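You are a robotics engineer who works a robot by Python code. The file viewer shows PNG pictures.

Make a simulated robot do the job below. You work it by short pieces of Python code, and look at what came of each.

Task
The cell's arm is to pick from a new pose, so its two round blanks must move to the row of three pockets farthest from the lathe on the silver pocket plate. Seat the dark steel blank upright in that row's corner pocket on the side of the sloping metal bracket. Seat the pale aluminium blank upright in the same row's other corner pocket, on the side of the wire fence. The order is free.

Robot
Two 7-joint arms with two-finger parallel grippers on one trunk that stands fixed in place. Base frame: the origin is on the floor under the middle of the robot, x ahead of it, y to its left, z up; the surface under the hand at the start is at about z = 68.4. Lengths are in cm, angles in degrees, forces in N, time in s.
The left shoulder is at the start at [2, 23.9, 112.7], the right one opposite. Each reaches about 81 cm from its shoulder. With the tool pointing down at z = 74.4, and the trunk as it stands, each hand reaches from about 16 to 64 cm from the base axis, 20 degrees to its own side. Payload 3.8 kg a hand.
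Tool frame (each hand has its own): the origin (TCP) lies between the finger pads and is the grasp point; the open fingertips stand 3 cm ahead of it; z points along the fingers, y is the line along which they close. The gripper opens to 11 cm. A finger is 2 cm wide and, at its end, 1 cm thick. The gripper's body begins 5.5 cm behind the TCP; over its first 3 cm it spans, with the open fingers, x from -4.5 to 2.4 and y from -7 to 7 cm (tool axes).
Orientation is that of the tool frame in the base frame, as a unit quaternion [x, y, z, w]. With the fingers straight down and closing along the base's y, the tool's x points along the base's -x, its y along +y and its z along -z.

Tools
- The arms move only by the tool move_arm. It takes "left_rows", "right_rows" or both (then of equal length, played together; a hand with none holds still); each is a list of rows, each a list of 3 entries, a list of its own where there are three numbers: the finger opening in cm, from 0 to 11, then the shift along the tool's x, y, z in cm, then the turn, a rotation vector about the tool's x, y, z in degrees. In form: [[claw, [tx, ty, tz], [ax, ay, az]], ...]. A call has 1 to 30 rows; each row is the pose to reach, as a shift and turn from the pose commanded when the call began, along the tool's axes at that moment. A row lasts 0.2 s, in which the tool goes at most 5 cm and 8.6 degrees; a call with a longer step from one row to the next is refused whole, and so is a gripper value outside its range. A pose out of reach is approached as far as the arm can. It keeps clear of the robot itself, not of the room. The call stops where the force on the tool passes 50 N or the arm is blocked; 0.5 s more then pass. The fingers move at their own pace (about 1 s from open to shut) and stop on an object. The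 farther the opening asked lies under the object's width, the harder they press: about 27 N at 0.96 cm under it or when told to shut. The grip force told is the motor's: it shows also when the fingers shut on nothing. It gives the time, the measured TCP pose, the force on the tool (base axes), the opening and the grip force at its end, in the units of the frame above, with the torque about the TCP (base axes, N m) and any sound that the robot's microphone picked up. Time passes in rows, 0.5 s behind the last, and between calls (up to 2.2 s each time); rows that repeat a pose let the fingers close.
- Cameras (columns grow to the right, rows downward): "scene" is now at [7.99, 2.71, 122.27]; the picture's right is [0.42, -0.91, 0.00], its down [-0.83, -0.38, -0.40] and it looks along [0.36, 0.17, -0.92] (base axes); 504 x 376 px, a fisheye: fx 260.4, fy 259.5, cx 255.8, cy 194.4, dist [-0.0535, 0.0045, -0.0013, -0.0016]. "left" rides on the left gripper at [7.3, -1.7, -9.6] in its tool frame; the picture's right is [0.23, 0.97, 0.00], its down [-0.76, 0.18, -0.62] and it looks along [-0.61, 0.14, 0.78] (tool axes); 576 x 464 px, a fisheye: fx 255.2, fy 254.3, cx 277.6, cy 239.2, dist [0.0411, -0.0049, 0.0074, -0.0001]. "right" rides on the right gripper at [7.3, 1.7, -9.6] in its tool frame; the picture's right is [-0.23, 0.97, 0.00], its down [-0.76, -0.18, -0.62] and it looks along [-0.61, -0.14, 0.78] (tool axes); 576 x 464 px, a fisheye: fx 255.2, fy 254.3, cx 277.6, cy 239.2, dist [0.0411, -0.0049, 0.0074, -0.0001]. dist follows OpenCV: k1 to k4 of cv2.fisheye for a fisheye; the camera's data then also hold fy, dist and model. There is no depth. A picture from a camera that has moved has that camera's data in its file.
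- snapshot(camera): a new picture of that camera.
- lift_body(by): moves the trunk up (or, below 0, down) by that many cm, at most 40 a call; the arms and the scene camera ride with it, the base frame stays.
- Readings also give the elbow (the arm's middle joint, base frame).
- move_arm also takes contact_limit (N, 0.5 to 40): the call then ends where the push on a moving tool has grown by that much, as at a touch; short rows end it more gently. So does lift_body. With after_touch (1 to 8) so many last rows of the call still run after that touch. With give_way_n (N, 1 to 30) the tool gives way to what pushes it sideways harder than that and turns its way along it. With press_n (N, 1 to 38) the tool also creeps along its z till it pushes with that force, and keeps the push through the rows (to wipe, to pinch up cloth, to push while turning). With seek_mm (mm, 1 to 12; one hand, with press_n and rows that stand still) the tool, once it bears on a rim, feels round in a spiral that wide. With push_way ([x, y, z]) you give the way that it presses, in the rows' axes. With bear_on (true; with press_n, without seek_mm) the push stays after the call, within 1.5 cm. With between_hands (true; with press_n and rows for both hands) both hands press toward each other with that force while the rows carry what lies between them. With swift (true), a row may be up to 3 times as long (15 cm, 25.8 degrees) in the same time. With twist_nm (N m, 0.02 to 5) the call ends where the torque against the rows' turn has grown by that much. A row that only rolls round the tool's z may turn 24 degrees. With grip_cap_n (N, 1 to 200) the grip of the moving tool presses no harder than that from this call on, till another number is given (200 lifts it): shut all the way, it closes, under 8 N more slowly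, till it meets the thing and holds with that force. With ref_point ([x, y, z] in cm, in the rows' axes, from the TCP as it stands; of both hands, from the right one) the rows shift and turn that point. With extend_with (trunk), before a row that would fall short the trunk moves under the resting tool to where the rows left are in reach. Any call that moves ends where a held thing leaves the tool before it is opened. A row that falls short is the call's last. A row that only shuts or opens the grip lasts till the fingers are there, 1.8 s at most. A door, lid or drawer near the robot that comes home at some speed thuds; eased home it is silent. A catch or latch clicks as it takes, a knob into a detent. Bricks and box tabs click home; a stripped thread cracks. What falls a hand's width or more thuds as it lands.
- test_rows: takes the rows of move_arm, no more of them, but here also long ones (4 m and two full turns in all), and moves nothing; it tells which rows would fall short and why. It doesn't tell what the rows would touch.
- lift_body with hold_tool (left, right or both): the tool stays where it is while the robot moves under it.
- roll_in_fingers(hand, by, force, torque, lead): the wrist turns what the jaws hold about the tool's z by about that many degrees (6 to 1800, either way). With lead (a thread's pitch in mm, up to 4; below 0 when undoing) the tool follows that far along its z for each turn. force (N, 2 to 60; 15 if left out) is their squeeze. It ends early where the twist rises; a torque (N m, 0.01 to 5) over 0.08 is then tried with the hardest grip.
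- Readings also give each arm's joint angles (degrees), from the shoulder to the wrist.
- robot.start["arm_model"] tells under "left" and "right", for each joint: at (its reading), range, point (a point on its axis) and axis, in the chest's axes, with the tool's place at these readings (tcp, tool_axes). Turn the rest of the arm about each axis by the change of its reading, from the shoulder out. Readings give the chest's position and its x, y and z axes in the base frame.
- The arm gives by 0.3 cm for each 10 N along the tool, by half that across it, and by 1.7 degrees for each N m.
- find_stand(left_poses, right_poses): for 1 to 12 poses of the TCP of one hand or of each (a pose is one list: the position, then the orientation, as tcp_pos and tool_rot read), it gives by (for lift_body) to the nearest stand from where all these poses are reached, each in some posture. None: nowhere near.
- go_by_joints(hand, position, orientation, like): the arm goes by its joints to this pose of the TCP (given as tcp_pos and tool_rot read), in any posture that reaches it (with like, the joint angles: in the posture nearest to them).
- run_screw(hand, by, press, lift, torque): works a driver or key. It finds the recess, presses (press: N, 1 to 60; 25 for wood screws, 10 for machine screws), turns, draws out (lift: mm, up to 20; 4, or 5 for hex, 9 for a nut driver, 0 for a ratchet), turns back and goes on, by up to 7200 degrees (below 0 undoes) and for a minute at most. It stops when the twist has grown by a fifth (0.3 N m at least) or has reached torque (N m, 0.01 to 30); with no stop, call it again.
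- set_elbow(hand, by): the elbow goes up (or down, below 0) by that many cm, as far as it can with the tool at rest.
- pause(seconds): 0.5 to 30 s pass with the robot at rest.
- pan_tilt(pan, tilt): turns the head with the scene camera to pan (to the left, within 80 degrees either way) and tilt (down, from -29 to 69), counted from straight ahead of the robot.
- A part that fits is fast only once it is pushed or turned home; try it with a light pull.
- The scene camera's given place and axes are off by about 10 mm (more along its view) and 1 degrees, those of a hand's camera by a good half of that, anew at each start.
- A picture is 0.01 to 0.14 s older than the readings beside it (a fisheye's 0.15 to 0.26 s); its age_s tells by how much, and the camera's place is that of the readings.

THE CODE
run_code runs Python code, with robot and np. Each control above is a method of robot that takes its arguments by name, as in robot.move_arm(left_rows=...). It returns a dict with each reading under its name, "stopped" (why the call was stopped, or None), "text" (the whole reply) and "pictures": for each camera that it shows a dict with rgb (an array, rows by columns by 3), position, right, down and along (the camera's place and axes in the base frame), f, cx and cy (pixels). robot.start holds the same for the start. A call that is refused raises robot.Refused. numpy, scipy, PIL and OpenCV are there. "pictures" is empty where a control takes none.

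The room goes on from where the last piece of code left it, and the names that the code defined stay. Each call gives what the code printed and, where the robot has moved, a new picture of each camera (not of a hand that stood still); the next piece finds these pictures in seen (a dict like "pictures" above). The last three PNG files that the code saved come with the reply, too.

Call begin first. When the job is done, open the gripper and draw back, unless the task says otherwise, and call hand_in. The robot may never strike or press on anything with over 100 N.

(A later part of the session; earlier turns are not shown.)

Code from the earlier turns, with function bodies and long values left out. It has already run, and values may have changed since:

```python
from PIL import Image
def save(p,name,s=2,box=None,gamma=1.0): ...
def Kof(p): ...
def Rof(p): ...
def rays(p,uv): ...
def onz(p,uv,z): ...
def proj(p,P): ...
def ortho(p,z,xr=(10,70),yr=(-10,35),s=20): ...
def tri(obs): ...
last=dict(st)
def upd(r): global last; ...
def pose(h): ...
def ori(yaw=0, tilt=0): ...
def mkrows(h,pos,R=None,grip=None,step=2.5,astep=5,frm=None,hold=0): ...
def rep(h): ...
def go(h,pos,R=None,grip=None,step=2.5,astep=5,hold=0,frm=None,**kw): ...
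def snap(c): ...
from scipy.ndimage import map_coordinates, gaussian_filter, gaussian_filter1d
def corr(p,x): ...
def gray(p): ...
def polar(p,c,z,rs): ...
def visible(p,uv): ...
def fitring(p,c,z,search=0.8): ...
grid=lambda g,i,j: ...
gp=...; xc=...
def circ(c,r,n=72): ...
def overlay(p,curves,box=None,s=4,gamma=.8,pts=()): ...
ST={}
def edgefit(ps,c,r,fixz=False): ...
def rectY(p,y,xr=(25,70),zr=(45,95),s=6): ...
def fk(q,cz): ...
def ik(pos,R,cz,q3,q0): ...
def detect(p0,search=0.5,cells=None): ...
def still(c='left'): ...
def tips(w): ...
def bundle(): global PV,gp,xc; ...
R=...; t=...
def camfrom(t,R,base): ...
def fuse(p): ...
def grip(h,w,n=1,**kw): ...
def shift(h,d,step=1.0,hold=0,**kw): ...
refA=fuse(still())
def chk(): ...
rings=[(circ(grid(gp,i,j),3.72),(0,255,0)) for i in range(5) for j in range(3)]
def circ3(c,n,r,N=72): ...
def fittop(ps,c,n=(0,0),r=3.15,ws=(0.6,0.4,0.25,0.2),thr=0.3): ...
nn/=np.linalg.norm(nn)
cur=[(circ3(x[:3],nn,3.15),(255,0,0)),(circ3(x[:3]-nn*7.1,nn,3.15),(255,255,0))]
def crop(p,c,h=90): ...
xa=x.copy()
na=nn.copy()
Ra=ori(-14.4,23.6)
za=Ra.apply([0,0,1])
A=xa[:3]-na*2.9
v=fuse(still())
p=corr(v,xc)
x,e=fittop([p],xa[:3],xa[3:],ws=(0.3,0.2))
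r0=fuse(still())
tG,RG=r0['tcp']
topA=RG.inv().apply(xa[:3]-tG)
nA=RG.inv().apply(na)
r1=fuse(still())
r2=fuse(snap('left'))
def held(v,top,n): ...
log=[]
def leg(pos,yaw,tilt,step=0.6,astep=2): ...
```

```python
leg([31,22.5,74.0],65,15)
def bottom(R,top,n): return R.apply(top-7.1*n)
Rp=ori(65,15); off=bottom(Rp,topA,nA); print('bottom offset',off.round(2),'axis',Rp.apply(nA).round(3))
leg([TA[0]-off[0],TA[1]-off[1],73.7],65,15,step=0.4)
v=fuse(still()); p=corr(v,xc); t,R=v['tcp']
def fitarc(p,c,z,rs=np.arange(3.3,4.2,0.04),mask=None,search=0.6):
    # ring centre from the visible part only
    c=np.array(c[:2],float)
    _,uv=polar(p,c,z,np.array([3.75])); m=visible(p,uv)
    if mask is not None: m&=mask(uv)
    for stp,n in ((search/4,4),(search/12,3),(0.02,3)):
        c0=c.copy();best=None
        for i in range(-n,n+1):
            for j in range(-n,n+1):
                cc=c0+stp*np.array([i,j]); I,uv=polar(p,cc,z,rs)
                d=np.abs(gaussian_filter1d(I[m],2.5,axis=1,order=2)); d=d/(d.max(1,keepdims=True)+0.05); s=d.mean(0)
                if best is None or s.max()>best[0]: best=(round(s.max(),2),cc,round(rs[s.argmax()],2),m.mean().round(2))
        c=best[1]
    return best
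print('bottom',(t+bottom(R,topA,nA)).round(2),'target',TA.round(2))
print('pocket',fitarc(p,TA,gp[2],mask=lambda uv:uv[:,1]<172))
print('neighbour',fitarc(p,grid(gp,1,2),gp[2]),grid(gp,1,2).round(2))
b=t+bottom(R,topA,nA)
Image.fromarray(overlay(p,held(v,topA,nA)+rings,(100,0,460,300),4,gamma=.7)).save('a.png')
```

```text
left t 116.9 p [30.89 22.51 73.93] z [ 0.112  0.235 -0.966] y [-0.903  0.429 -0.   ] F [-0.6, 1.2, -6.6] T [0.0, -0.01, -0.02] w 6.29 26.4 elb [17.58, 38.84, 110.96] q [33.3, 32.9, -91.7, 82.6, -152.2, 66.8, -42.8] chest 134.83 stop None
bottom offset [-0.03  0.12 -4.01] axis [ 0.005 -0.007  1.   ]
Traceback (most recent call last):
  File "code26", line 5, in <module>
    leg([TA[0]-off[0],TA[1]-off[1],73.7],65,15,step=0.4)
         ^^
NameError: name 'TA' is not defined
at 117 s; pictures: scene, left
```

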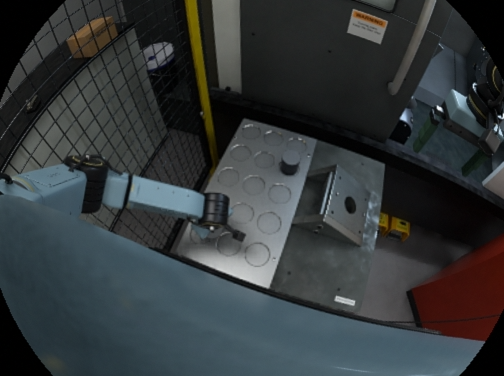

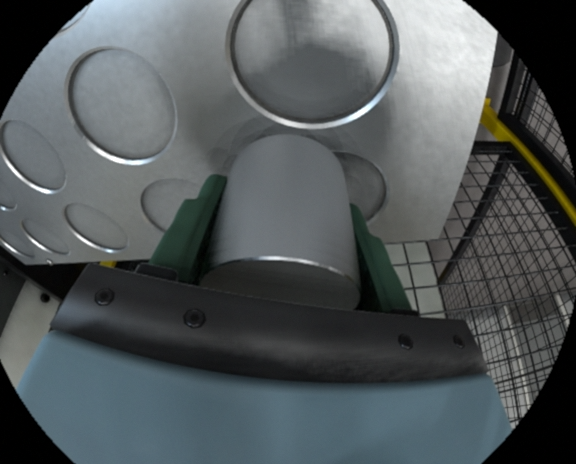

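```python
TA=grid(gp,0,2)
leg([TA[0]-off[0],TA[1]-off[1],73.7],65,15,step=0.4)
v=fuse(still()); p=corr(v,xc); t,R=v['tcp']
def fitarc(p,c,z,rs=np.arange(3.3,4.2,0.04),mask=None,search=0.6):
    c=np.array(c[:2],float)
    _,uv=polar(p,c,z,np.array([3.75])); m=visible(p,uv)
    if mask is not None: m&=mask(uv)
    for stp,n in ((search/4,4),(search/12,3),(0.02,3)):
        c0=c.copy();best=None
        for i in range(-n,n+1):
            for j in range(-n,n+1):
                cc=c0+stp*np.array([i,j]); I,uv=polar(p,cc,z,rs)
                d=np.abs(gaussian_filter1d(I[m],2.5,axis=1,order=2)); d=d/(d.max(1,keepdims=True)+0.05); s=d.mean(0)
                if best is None or s.max()>best[0]: best=(s.max(),cc,round(rs[s.argmax()],2),m.mean().round(2))
        c=best[1]
    return best
print('bottom',(t+bottom(R,topA,nA)).round(2),'target',TA.round(2))
print('pocket',fitarc(p,TA,gp[2],mask=lambda uv:uv[:,1]<172))
print('neighbour',fitarc(p,grid(gp,1,2),gp[2]),grid(gp,1,2).round(2))
Image.fromarray(overlay(p,held(v,topA,nA)+rings,(100,0,460,300),4,gamma=.7)).save('a.png')
```

```text
left t 119.1 p [28.62 25.56 73.82] z [ 0.111  0.236 -0.966] y [-0.908  0.42  -0.002] F [-0.6, -0.8, -5.5] T [-0.02, 0.02, 0.0] w 6.29 26.6 elb [15.92, 41.2, 111.42] q [31.4, 37.9, -92.3, 86.3, -154.2, 64.9, -41.1] chest 134.83 stop None
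bottom [28.63 25.68 69.7 ] target [28.66 25.53 68.66]
pocket (np.float64(0.9042480590738172), array([28.64101074, 25.70929197]), np.float64(3.86), np.float64(0.51))
neighbour (np.float64(0.8392165148450512), array([39.74545789, 25.57123532]), np.float64(3.54), np.float64(0.86)) [39.77 25.5  68.66]
at 120 s; pictures: scene, left, a.png
```

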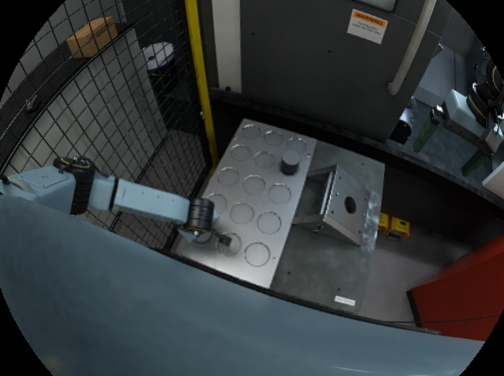

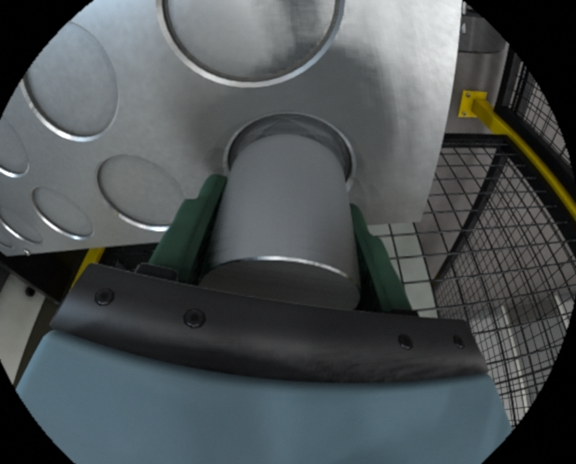

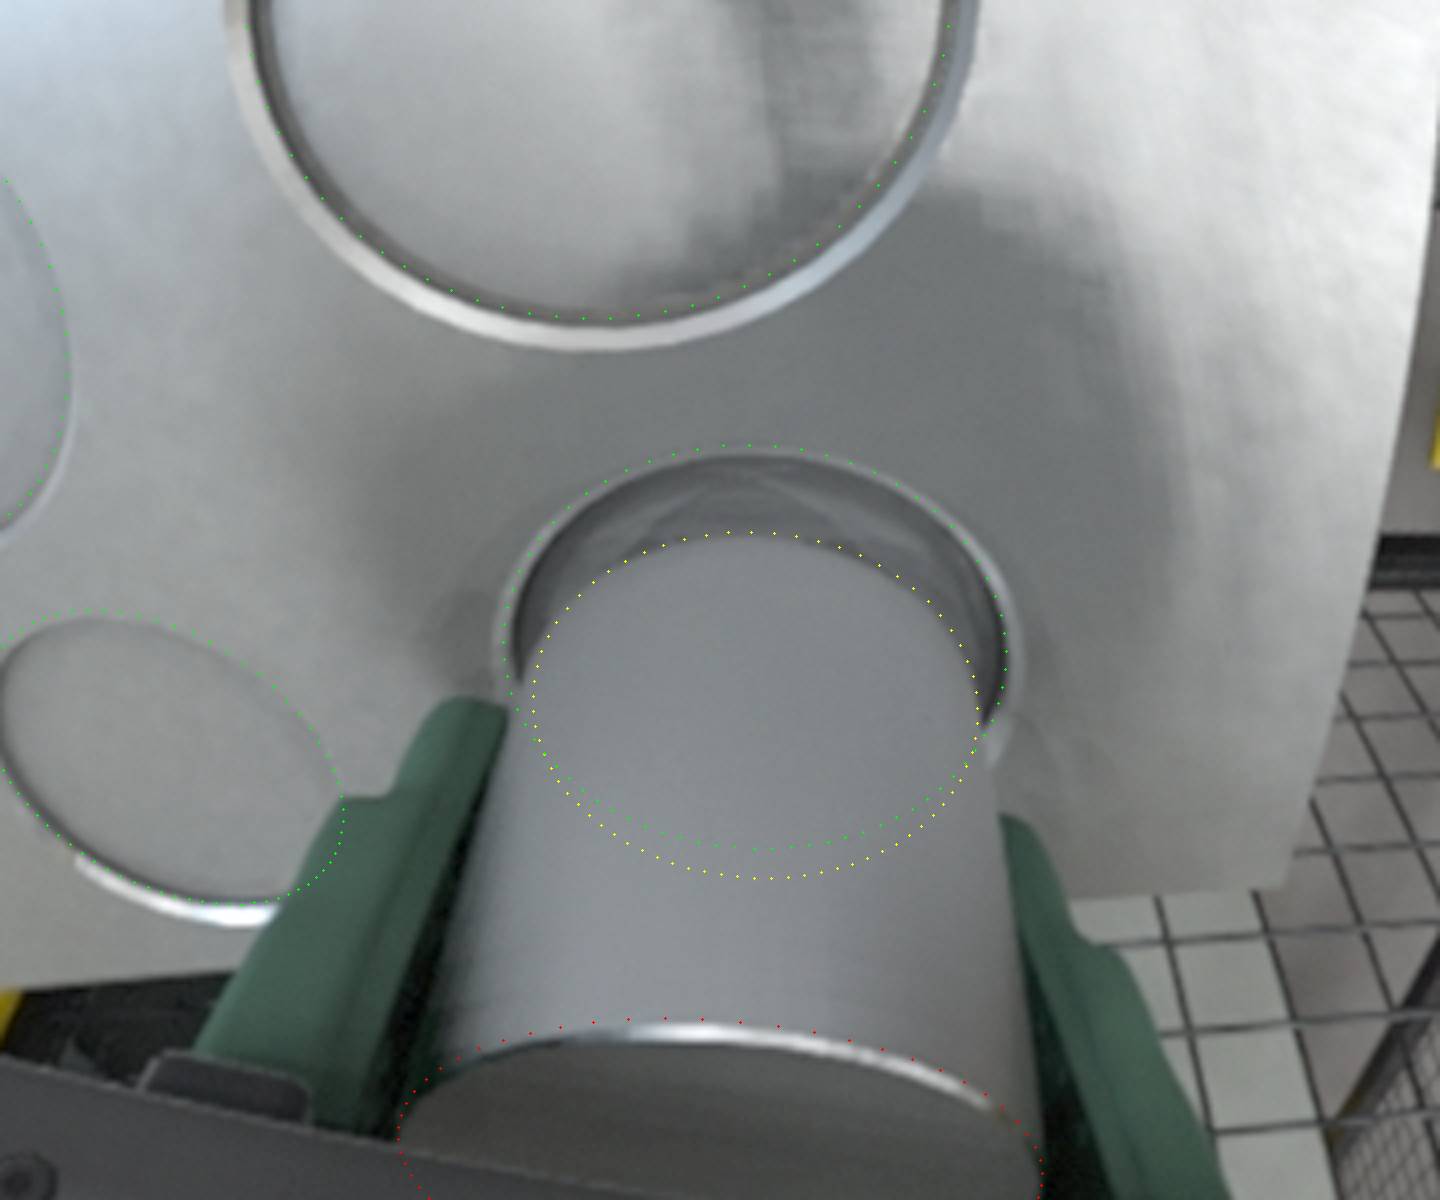

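```python
shift('left',[0,0,-2.1],step=0.08,contact_limit=5); print(last['text'].splitlines()[-1])
v=fuse(still()); rep('left'); p=corr(v,xc); t,R=v['tcp']
print('bottom',(t+bottom(R,topA,nA)).round(2),'top',(t+R.apply(topA)).round(2))
Image.fromarray(np.hstack([overlay(corr(refA,xc),[],(180,70,390,320),4,gamma=.7),overlay(p,[],(180,70,390,320),4,gamma=.7)])).save('a.png')
```

```text
left t 124.8 p [28.72 25.61 72.17] z [ 0.109  0.235 -0.966] y [-0.908  0.42  -0.001] F [-0.2, 1.1, -5.6] T [0.01, 0.0, 0.01] w 6.29 26.8 elb [16.16, 40.43, 110.94] q [30.6, 36.0, -92.5, 82.1, -154.5, 62.6, -41.5] chest 134.83 stop stopped in row 22 (left hand): the force on the tool changed by as much as was asked; the commanded pose now lies on the row's line, as far along as the tool got
stopped in row 22 (left hand): the force on the tool changed by as much as was asked; the commanded pose now lies on the row's line, as far along as the tool got
left t 125.5 p [28.73 25.6  72.18] z [ 0.109  0.235 -0.966] y [-0.908  0.42  -0.001] F [0.3, 0.2, -5.9] T [0.01, 0.01, -0.02] w 6.29 26.7 elb [16.16, 40.43, 110.94] q [30.6, 36.0, -92.5, 82.1, -154.5, 62.6, -41.5] chest 134.83 stop None
bottom [28.67 25.69 68.22] top [28.69 25.64 75.32]
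at 125 s; pictures: scene, left, a.png
```

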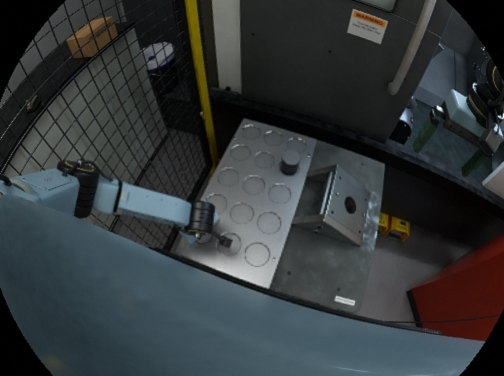

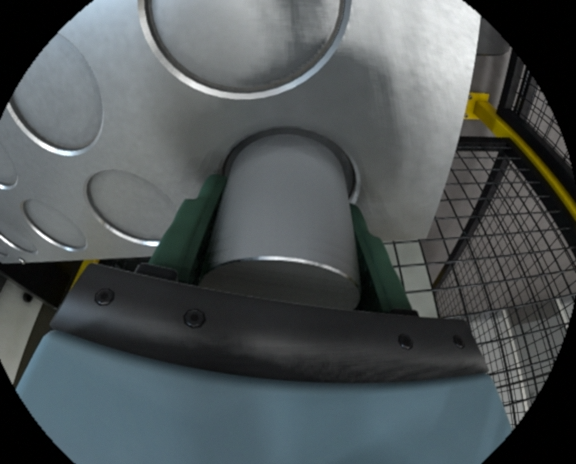

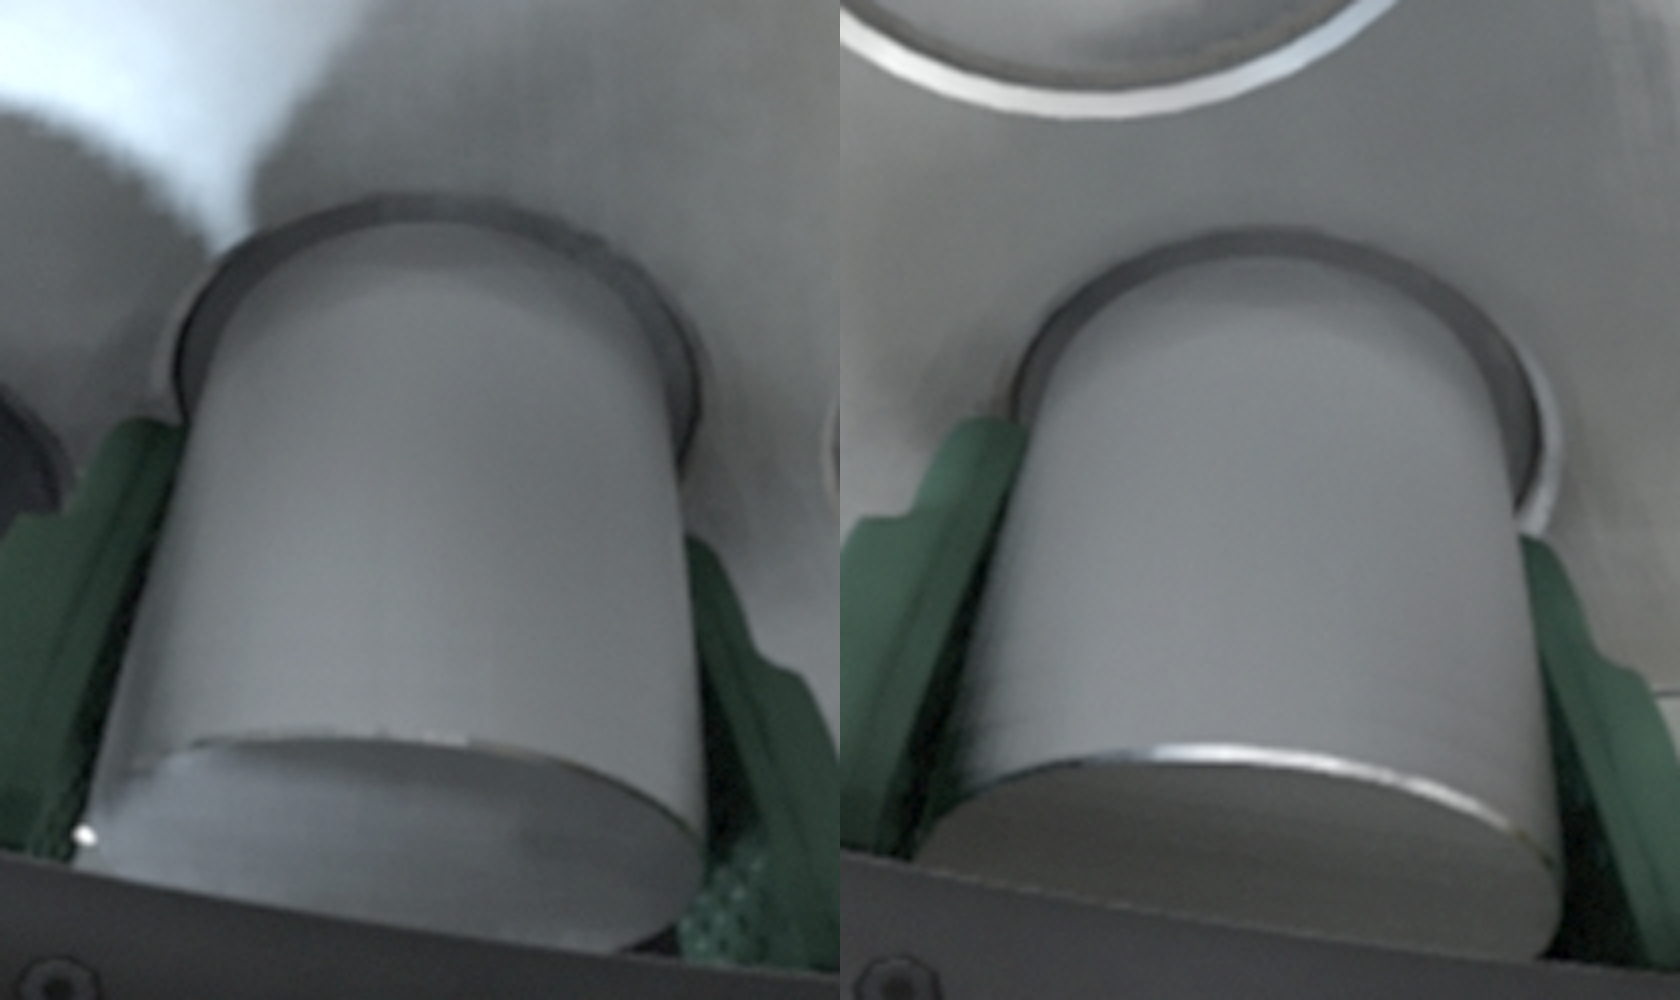

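```python
shift('left',[0,0,-0.18],step=0.06,hold=3)
grip('left',6.6); grip('left',8.5)
t,R=pose('left'); z=R.apply([0,0,1])
go('left',t-z*9,R,step=0.7)
vA=fuse(still()); p=corr(vA,xc)
x,e=fittop([p],[TA[0],TA[1]+.1,75.3],(0,0),ws=(0.4,0.25,0.2)); print(x.round(3),e)
print(edgefit([p],[TA[0],TA[1]+.1,75.3],3.15,True).round(2))
Image.fromarray(overlay(p,[],(130,20,440,300),4,gamma=.7)).save('a.png')
```

```text
left t 126.9 p [28.76 25.49 72.12] z [ 0.109  0.234 -0.966] y [-0.907  0.422 -0.   ] F [-1.0, -0.2, 0.2] T [-0.1, 0.08, -0.05] w 6.29 26.1 elb [16.16, 40.43, 110.94] q [30.7, 35.9, -92.5, 81.9, -154.3, 62.5, -41.7] chest 134.84 stop None
left t 128.2 p [28.78 25.5  72.15] z [ 0.112  0.234 -0.966] y [-0.907  0.421 -0.003] F [0.0, 0.6, -0.9] T [0.01, 0.02, 0.02] w 6.6 0.1 elb [16.16, 40.43, 110.94] q [30.7, 35.9, -92.5, 82.0, -154.4, 62.6, -41.6] chest 134.84 stop None
left t 128.8 p [28.77 25.51 72.14] z [ 0.112  0.234 -0.966] y [-0.907  0.421 -0.003] F [-1.0, 0.2, 0.3] T [-0.01, -0.01, -0.02] w 8.5 0.1 elb [16.16, 40.43, 110.94] q [30.7, 35.9, -92.5, 82.0, -154.5, 62.6, -41.6] chest 134.83 stop None
left t 131.7 p [27.78 23.35 80.85] z [ 0.114  0.235 -0.965] y [-0.906  0.422 -0.004] F [-0.8, -0.5, -0.1] T [-0.01, -0.02, 0.02] w 8.5 0.1 elb [16.22, 43.13, 113.3] q [34.4, 42.4, -91.1, 103.4, -152.9, 77.4, -37.9] chest 134.83 stop None
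[ 2.8786e+01  2.5737e+01  7.5332e+01 -5.0000e-03  1.7000e-02] 0.021342745332593838
[ 28.81  25.76 160.     3.13]
at 132 s; pictures: scene, left, a.png
```

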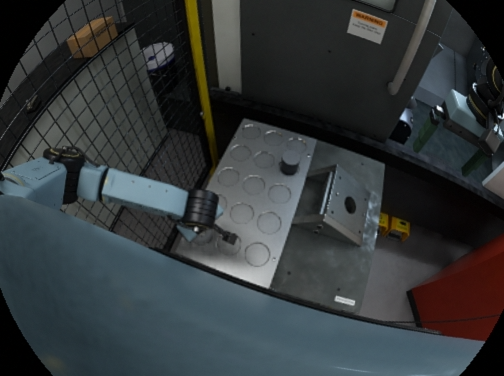

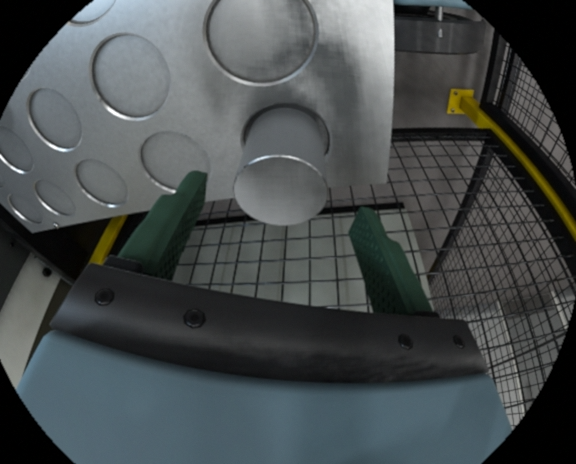

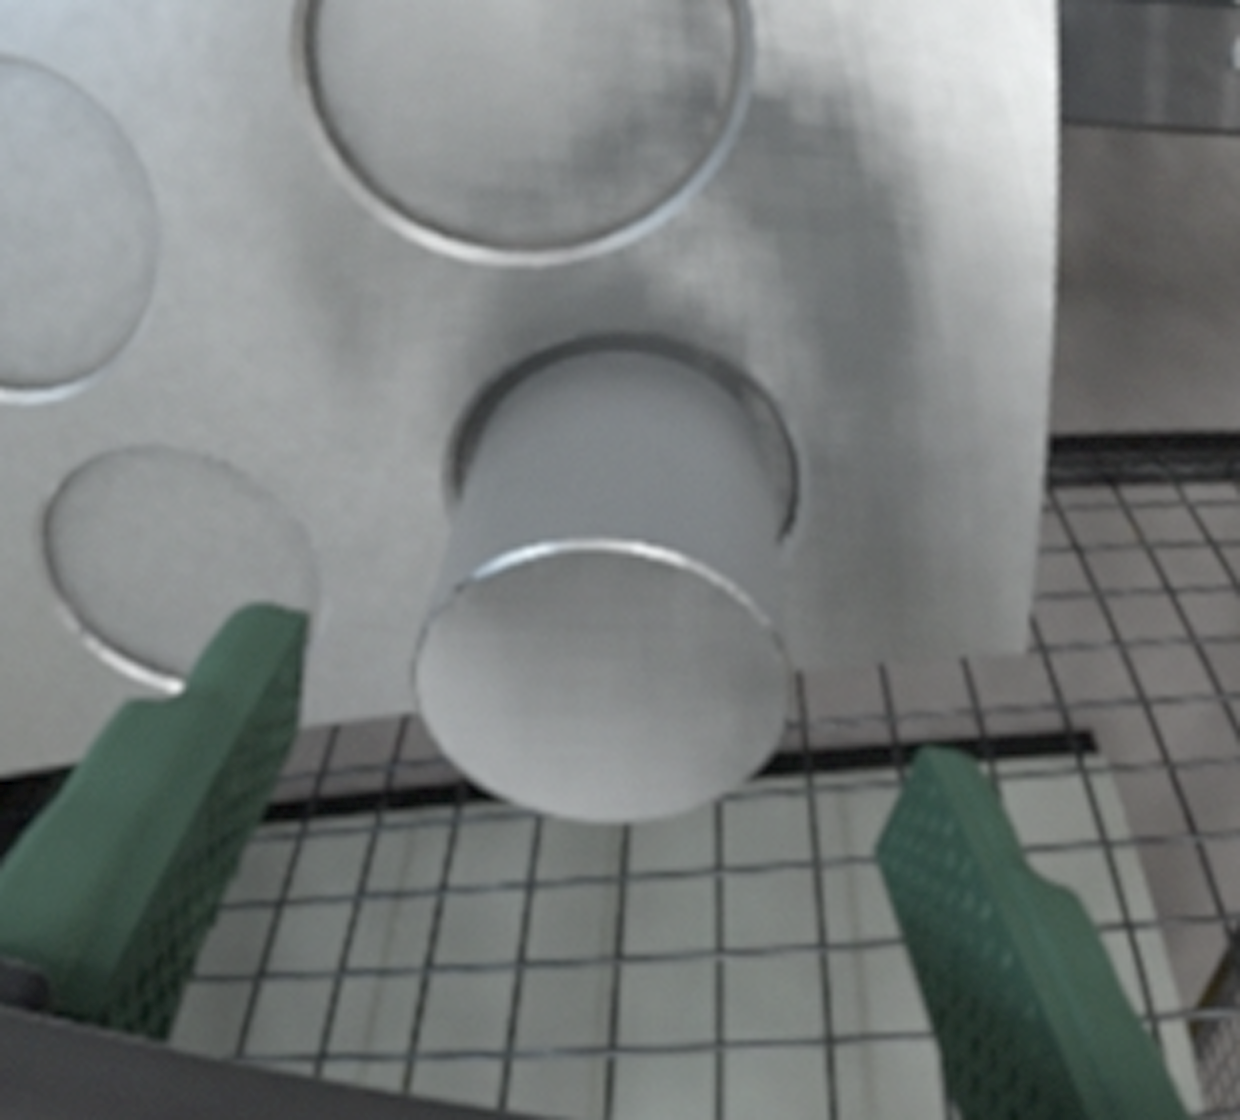

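```python
def chk0():
    assert last['stopped'] is None, last['stopped']
    assert last['left_elbow'][1]<43.3, 'elbow near the fence'
go('left',[32,15,84],ori(55,15),step=1.5); chk0()
go('left',[38,9,84],ori(10,20),step=2); chk0()
vT=fuse(still())
upd(robot.lift_body(by=-12,hold_tool='left')); rep('left'); chk0()
go('left',[50,8.5,84],ori(-10,20),step=2); chk0()
upd(robot.lift_body(by=-13,hold_tool='left')); rep('left'); chk0()
Rs=ori(-12,20); zs=Rs.apply([0,0,1]); S=np.array([62.03,6.92,72.6])
print(robot.test_rows(left_rows=mkrows('left',S,Rs))['text'])
go('left',S-zs*8.5,Rs,step=1.5); chk0()
v=fuse(still()); p=corr(v,xc)
x,e=fittop([p],ST['steel'][:3],(0,0),ws=(0.4,0.25,0.2)); print(x.round(3).tolist(),e)
print(edgefit([p],ST['steel'][:3],3.15,True)[[0,1,3]].round(2))
TS=grid(gp,0,0)
q0=np.array(last['left_joint angles'])
for cz in (110,120):
  for yw in (-10,15):
    for q3 in (-85,-100):
        q,e,el=ik(np.array([TS[0],TS[1],72.6]),ori(yw,20),cz,q3,np.array([60,30,-90,120,-130,80,-90.])); print(cz,yw,q.round(0),round(e,2),el.round(1))
Image.fromarray(overlay(p,[(circ(ST['steel'][:3],3.15),(255,0,0))]+rings,(130,20,440,300),4,gamma=.7)).save('a.png')
```

```text
left t 134.3 p [32.16 15.09 83.87] z [ 0.139  0.214 -0.967] y [-0.822  0.569  0.008] F [0.3, -0.2, 0.6] T [-0.04, 0.01, -0.02] w 8.5 0.1 elb [21.32, 37.93, 112.81] q [41.0, 30.5, -91.1, 99.7, -148.2, 84.1, -46.0] chest 134.83 stop None
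left t 136.7 p [37.93  9.05 84.  ] z [ 0.339  0.058 -0.939] y [-0.168  0.986  0.001] F [-0.9, 0.5, 0.2] T [0.01, -0.01, 0.02] w 8.5 0.1 elb [25.34, 33.86, 115.14] q [51.2, 23.5, -102.6, 93.0, -151.6, 69.5, -80.3] chest 134.83 stop None
left t 139.9 p [37.91  9.1  84.05] z [ 0.339  0.059 -0.939] y [-0.17   0.985  0.   ] F [-0.2, 0.1, 0.3] T [-0.01, -0.01, -0.01] w 8.5 0.1 elb [27.57, 37.1, 107.8] q [60.8, 29.1, -96.8, 112.4, -142.0, 84.3, -80.2] chest 122.68 stop None
left t 141.7 p [50.05  8.37 84.  ] z [ 0.335 -0.063 -0.94 ] y [ 0.175  0.985 -0.004] F [0.4, 0.7, -0.4] T [0.01, 0.03, 0.0] w 8.5 0.0 elb [30.24, 34.83, 110.46] q [67.8, 24.6, -96.1, 87.9, -128.5, 64.5, -116.3] chest 122.68 stop None
left t 144.4 p [50.01  8.44 84.18] z [ 0.335 -0.061 -0.94 ] y [ 0.172  0.985 -0.002] F [0.2, -0.6, 0.4] T [0.01, 0.01, 0.02] w 8.5 0.0 elb [31.2, 36.69, 104.24] q [79.2, 28.5, -89.7, 99.0, -117.9, 77.3, -116.5] chest 109.87 stop None
every row is in reach
left t 146.1 p [59.33  7.48 80.34] z [ 0.338 -0.065 -0.939] y [0.207 0.978 0.006] F [0.3, 0.1, 0.5] T [0.01, 0.0, 0.0] w 8.5 0.1 elb [32.89, 30.7, 102.63] q [77.1, 17.0, -89.8, 69.4, -114.8, 67.8, -135.1] chest 109.87 stop None
[61.974, 6.924, 75.416, 0.022, -0.005] 0.03106429155058965
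[62.02  6.91  3.11]
110 -10 [  41.   31.  -85.  129. -156.   95. -100.] 0.0 [21.4 37.9 88.1]
110 -10 [  56.   30. -100.  129. -150.   89.  -88.] 0.0 [26.  37.6 93.1]
110 15 [  41.   25.  -85.  125. -156.  106.  -76.] 0.0 [22.2 35.  87.2]
110 15 [  56.   25. -100.  125. -146.   99.  -63.] 0.0 [27.2 34.7 92.7]
120 -10 [  35.   30.  -90.  113. -164.   80. -101.] 0.2 [19.  37.3 95.9]
120 -10 [  43.   29. -100.  113. -162.   78.  -93.] 0.0 [21.9 37.  98. ]
120 15 [  35.   25.  -91.  110. -164.   90.  -77.] 0.12 [19.6 34.7 95.1]
120 15 [  43.   24. -100.  110. -160.   88.  -69.] 0.0 [22.7 34.3 97.4]
at 147 s; pictures: scene, right, left, a.png
```

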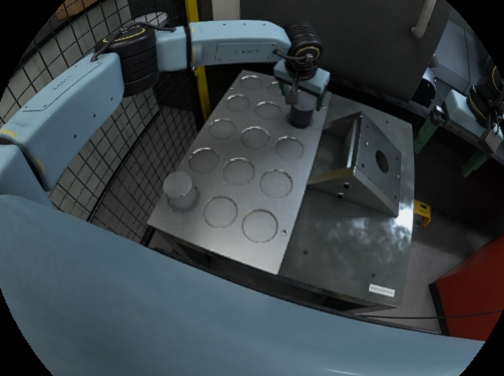

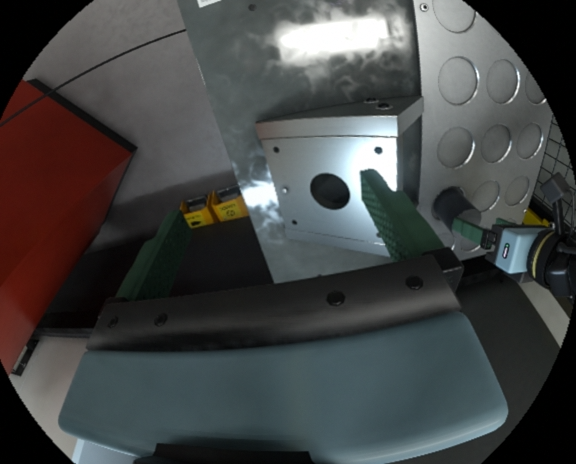

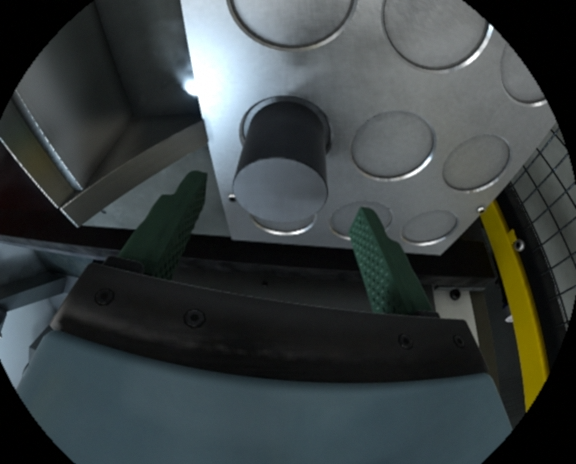

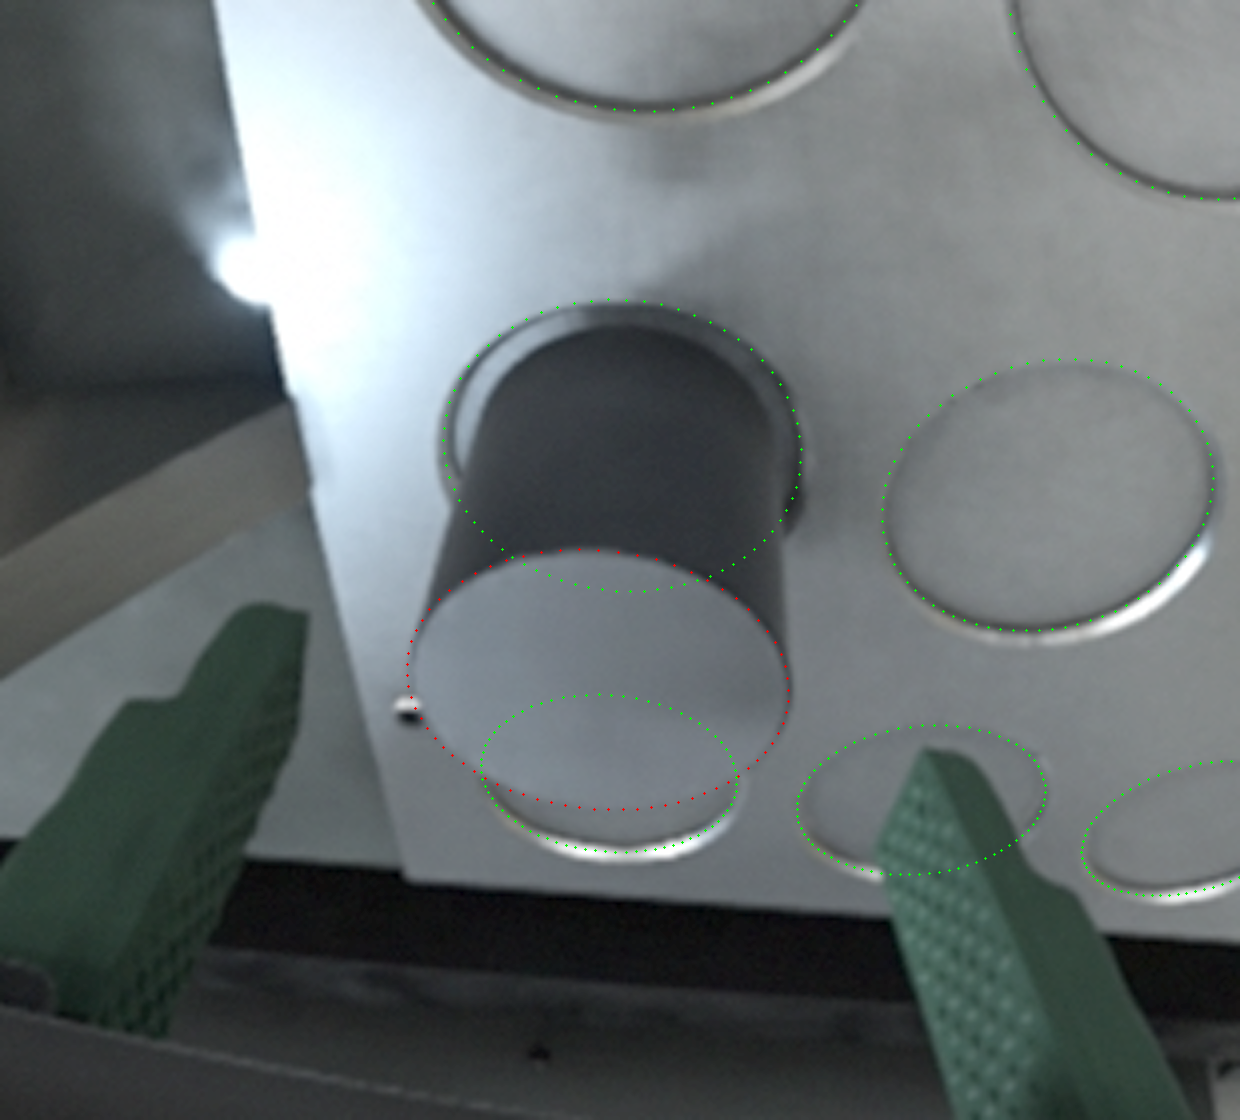

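```python
Rs=ori(-12,18); zs=Rs.apply([0,0,1]); S=np.array([62.02,6.92,72.6])
go('left',S-zs*6.5,Rs,step=1,hold=2); chk0()
go('left',S,Rs,step=0.5,contact_limit=4); chk0()
v=fuse(still()); rep('left'); p=corr(v,xc)
xs=edgefit([p],ST['steel'][:3],3.13,True); print(xs[[0,1,3]].round(2), v['tcp'][0].round(2))
Image.fromarray(overlay(p,[(circ(ST['steel'][:3],3.15),(255,0,0))]+rings,(130,50,440,330),4,gamma=.7)).save('a.png')
```

```text
left t 147.7 p [59.89  7.54 78.77] z [ 0.3   -0.074 -0.951] y [ 0.211  0.977 -0.009] F [0.3, -0.1, 0.3] T [0.01, 0.01, -0.03] w 8.5 0.0 elb [33.13, 29.24, 101.93] q [75.8, 14.6, -89.5, 63.2, -112.2, 66.8, -139.7] chest 109.87 stop None
left t 150.9 p [62.18  6.84 72.65] z [ 0.304 -0.06  -0.951] y [0.209 0.978 0.005] F [-0.3, -0.6, 1.1] T [0.04, 0.0, -0.02] w 8.5 0.1 elb [32.43, 23.93, 99.27] q [70.8, 5.5, -90.3, 43.7, -111.8, 59.2, -148.5] chest 109.87 stop None
left t 151.6 p [62.15  6.81 72.66] z [ 0.303 -0.063 -0.951] y [0.213 0.977 0.004] F [-0.3, -0.3, -0.6] T [0.02, 0.0, 0.01] w 8.5 0.0 elb [32.53, 23.86, 99.28] q [70.8, 5.6, -90.3, 43.8, -111.8, 59.2, -148.4] chest 109.87 stop None
[62.06  7.06  3.1 ] [62.12  6.83 72.67]
at 152 s; pictures: scene, left, a.png
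```

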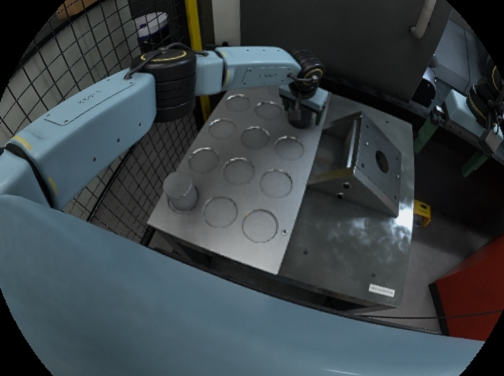

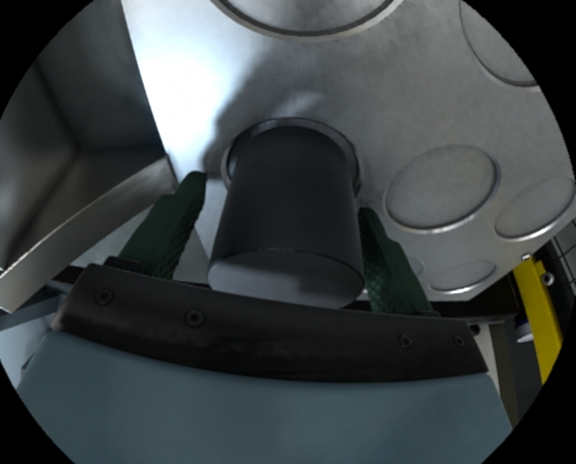

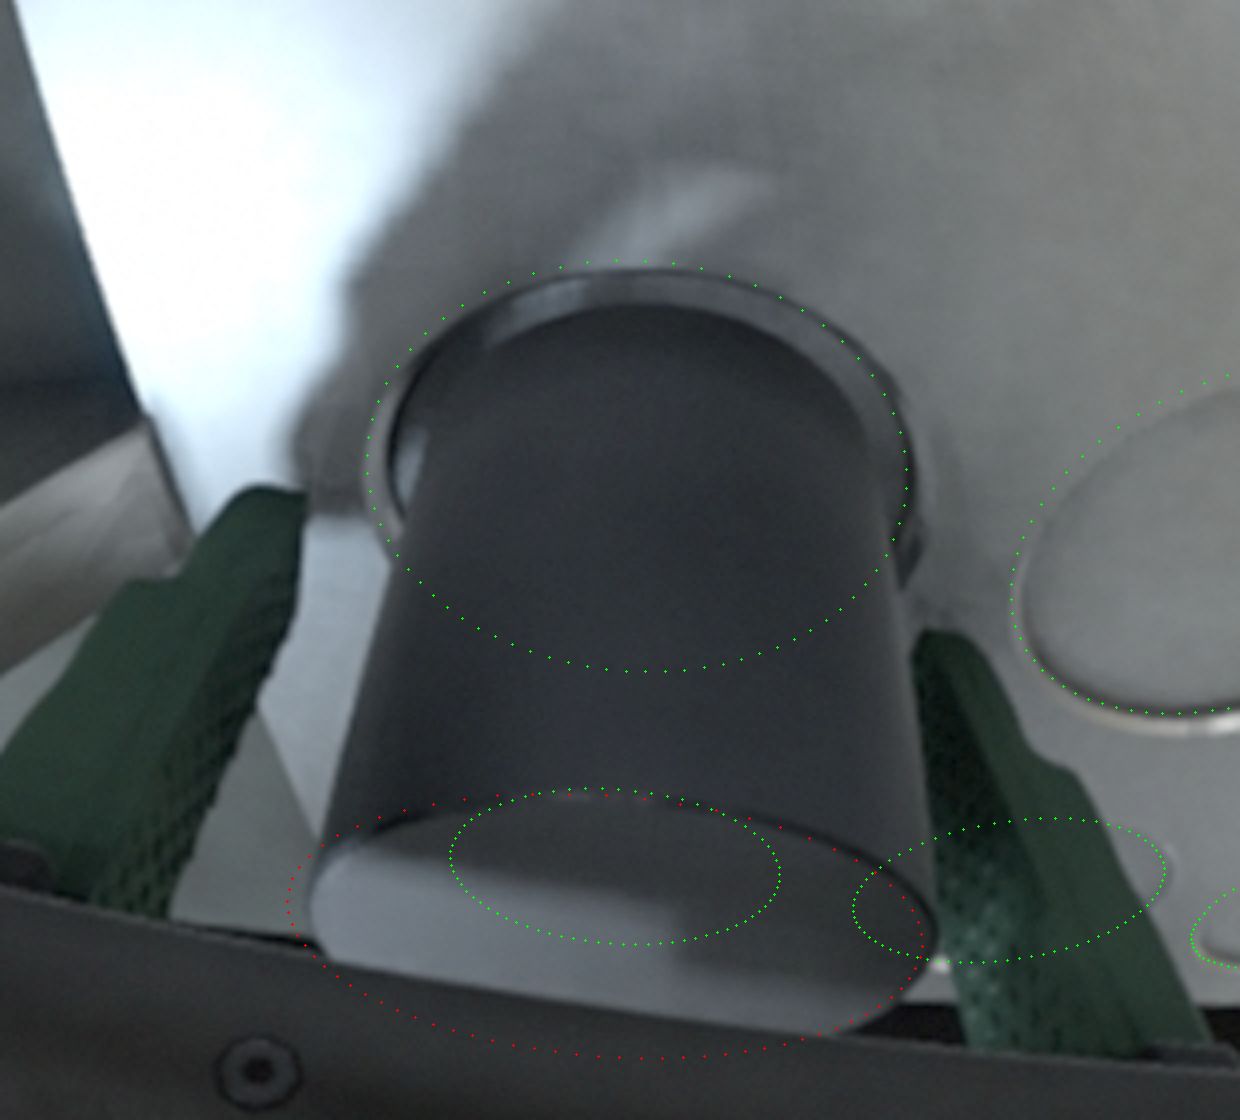

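```python
shift('left',[-0.06,0.2,0],step=0.1,hold=2)
grip('left',6.8); grip('left',0,3)
s0=fuse(still()); rep('left'); tG,RG=s0['tcp']; p=corr(s0,xc)
xs=edgefit([p],[62.05,7.0,75.35],3.12,True); print(xs[[0,1,3]].round(2),tG.round(2))
topS=RG.inv().apply(np.array([xs[0],xs[1],75.35])-tG); nS=RG.inv().apply([0,0,1.]); print(topS.round(2),nS.round(3))
shift('left',[0,0,1.8],step=0.2,hold=2); chk()
s1=fuse(still()); rep('left')
upd(robot.pause(seconds=6)); s2=fuse(snap('left')); rep('left')
Image.fromarray(np.hstack([overlay(corr(v,xc),held(v,topS,nS),(180,70,390,320),3,gamma=.6) for v in (s0,s1,s2)])).save('a.png')
```

```text
left t 152.7 p [61.94  7.01 72.67] z [ 0.303 -0.063 -0.951] y [0.213 0.977 0.004] F [0.7, 0.8, 0.1] T [0.01, 0.01, 0.01] w 8.5 0.1 elb [32.66, 24.69, 99.11] q [70.8, 6.1, -90.4, 44.6, -111.9, 59.3, -148.2] chest 109.87 stop None
left t 153.3 p [61.94  7.02 72.66] z [ 0.304 -0.059 -0.951] y [0.201 0.98  0.004] F [-0.6, -0.2, -0.8] T [0.02, -0.01, 0.01] w 6.8 0.1 elb [32.61, 24.44, 99.2] q [70.8, 6.0, -90.4, 44.5, -112.0, 59.4, -147.5] chest 109.87 stop None
left t 154.3 p [61.95  7.03 72.67] z [ 0.302 -0.061 -0.951] y [0.207 0.978 0.002] F [-0.4, 1.0, 0.3] T [0.08, -0.05, 0.16] w 6.31 27.1 elb [32.54, 24.3, 99.53] q [70.8, 6.1, -90.3, 44.6, -111.9, 59.3, -148.0] chest 109.87 stop None
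left t 155.0 p [61.95  7.03 72.67] z [ 0.302 -0.061 -0.951] y [0.207 0.978 0.002] F [0.8, 0.0, 0.5] T [-0.02, 0.06, 0.02] w 6.31 27.3 elb [32.54, 24.3, 99.53] q [70.8, 6.1, -90.3, 44.6, -111.9, 59.3, -148.0] chest 109.87 stop None
[62.07  7.01  3.12] [62.03  7.01 72.66]
[-0.87  0.02 -2.55] [-0.309  0.001 -0.951]
left t 158.1 p [62.01  6.93 74.5 ] z [ 0.301 -0.064 -0.951] y [0.211 0.977 0.001] F [-0.3, 0.6, -17.6] T [0.02, -0.02, -0.02] w 6.31 26.8 elb [32.97, 25.47, 99.98] q [72.5, 7.7, -90.2, 48.3, -111.6, 61.4, -146.5] chest 109.88 stop None
left t 158.8 p [62.03  6.96 74.48] z [ 0.301 -0.064 -0.951] y [0.211 0.977 0.001] F [0.1, -0.8, -17.4] T [0.0, 0.0, 0.0] w 6.31 26.6 elb [32.97, 25.47, 99.98] q [72.5, 7.7, -90.2, 48.3, -111.6, 61.3, -146.5] chest 109.88 stop None
left t 164.8 p [62.02  6.96 74.48] z [ 0.301 -0.064 -0.951] y [0.211 0.977 0.001] F [-0.2, 0.4, -16.9] T [0.0, -0.05, 0.01] w 6.31 26.9 elb [32.78, 25.4, 100.38] q [72.5, 7.7, -90.2, 48.3, -111.6, 61.3, -146.5] chest 109.88 stop None
at 165 s; pictures: scene, left, a.png
```

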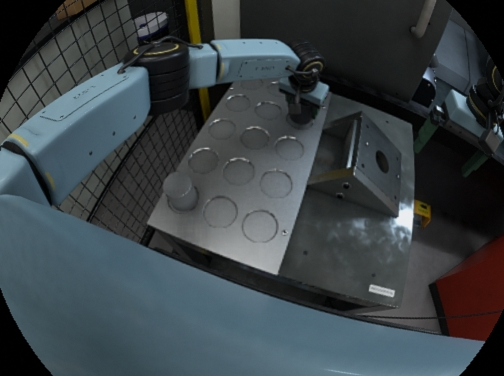

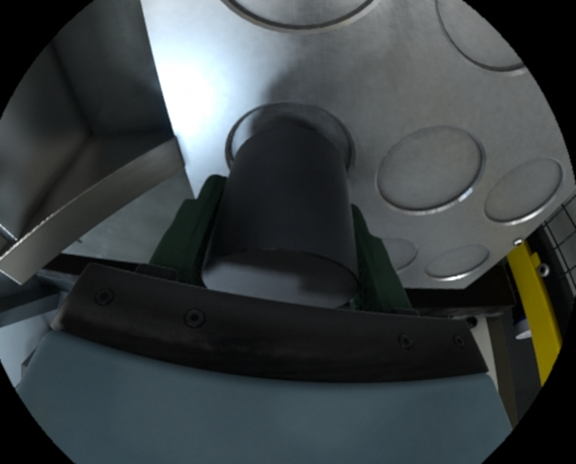

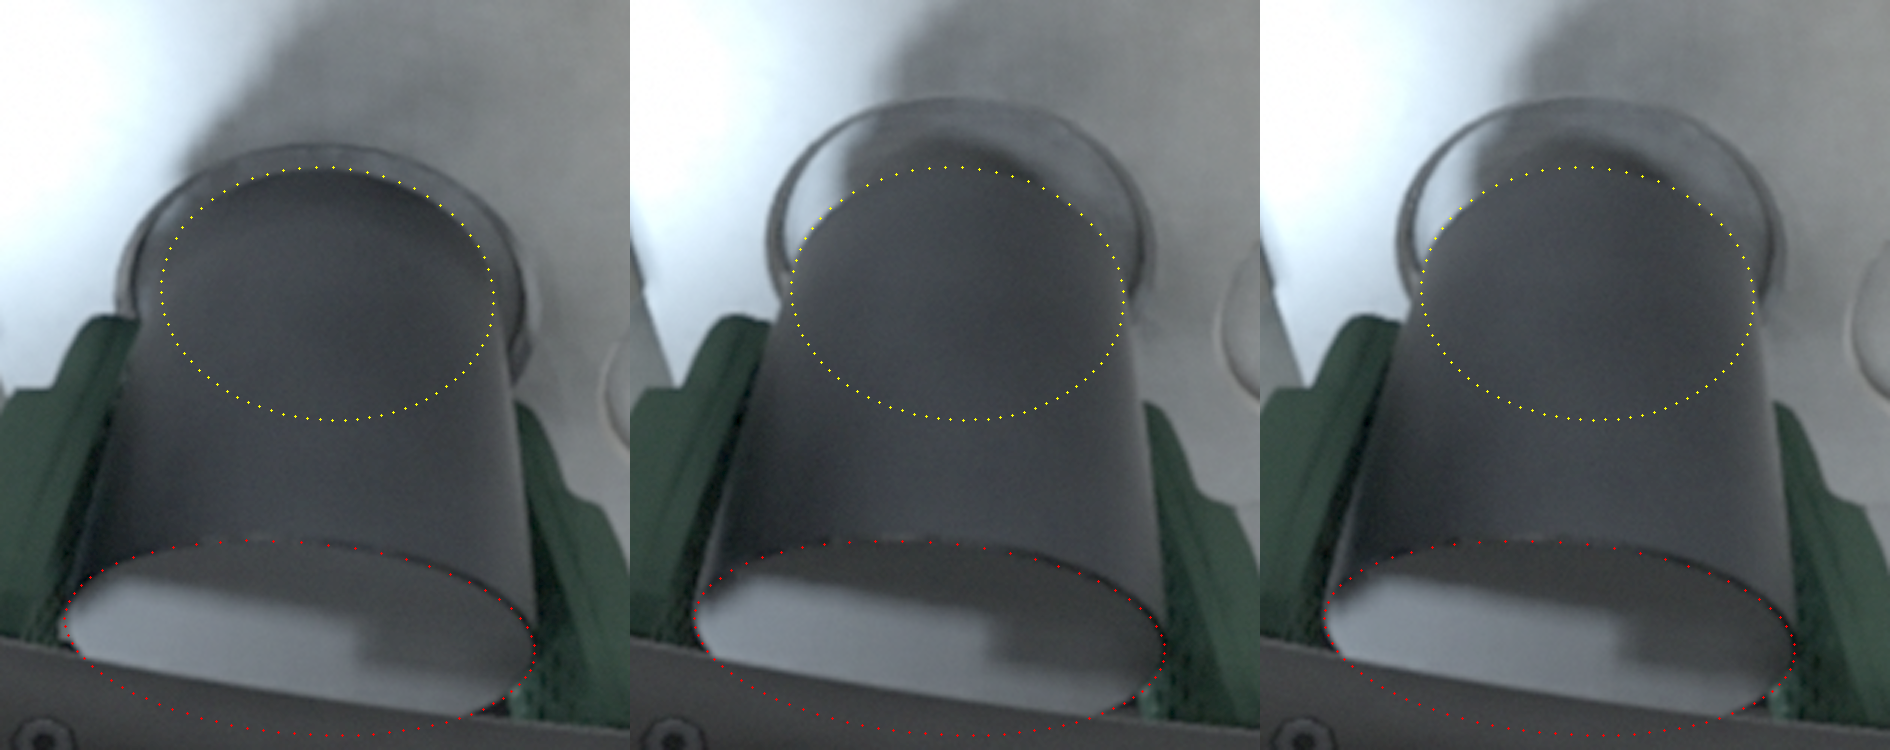

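```python
log=[]
leg([56,8,74.4],-10,18,step=0.5)
leg([48,8.5,74.4],-5,18,step=0.6)
upd(robot.lift_body(by=6,hold_tool='left')); rep('left'); chk()
leg([41,8,74.4],0,18,step=0.6)
leg([34,7.4,74.4],0,18,step=0.6)
Image.fromarray(np.hstack([overlay(corr(v,xc),held(v,topS,nS),(180,70,390,320),2.3,gamma=.6) for v in log])).save('a.png')
v=fuse(still()); p=corr(v,xc); print(fitring(p,TS[:2],gp[2],0.5),TS)
```

```text
left t 167.7 p [55.96  8.05 74.4 ] z [ 0.297 -0.049 -0.954] y [0.169 0.986 0.002] F [0.4, 0.0, -17.1] T [0.01, -0.02, -0.01] w 6.31 26.8 elb [31.83, 31.18, 100.04] q [72.2, 18.6, -93.2, 72.9, -118.0, 65.2, -128.6] chest 109.88 stop None
left t 170.8 p [48.03  8.29 74.44] z [ 0.311 -0.024 -0.95 ] y [0.088 0.996 0.004] F [-0.4, -0.4, -17.1] T [0.01, -0.01, 0.01] w 6.31 26.6 elb [30.74, 35.57, 99.64] q [70.8, 26.2, -95.7, 95.5, -126.8, 71.7, -108.2] chest 109.88 stop None
left t 172.4 p [48.01  8.44 74.33] z [ 0.311 -0.023 -0.95 ] y [0.086 0.996 0.004] F [0.3, -0.1, -17.4] T [-0.03, -0.03, 0.0] w 6.31 27.0 elb [29.36, 34.06, 102.28] q [64.6, 23.8, -97.1, 88.2, -131.8, 66.0, -109.2] chest 115.71 stop None
left t 175.2 p [40.97  8.09 74.43] z [ 0.31  -0.004 -0.951] y [-0.001  1.    -0.004] F [-1.0, 0.7, -16.9] T [0.0, 0.02, -0.01] w 6.31 27.2 elb [28.5, 35.73, 100.94] q [61.6, 27.0, -98.5, 102.7, -138.9, 73.9, -93.5] chest 115.71 stop None
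left t 178.0 p [34.    7.27 74.41] z [ 0.312 -0.004 -0.95 ] y [ 0.001  1.    -0.004] F [0.2, -0.5, -17.2] T [-0.01, -0.02, 0.03] w 6.31 26.4 elb [27.2, 36.43, 99.87] q [58.4, 28.0, -101.4, 114.6, -145.3, 80.7, -83.9] chest 115.79 stop None
(np.float64(0.774673668086624), array([28.5306865 ,  6.97258777]), np.float64(3.6400000000000006)) [28.61401984  6.93092111 68.66312481]
at 179 s; pictures: scene, right, left, a.png
```

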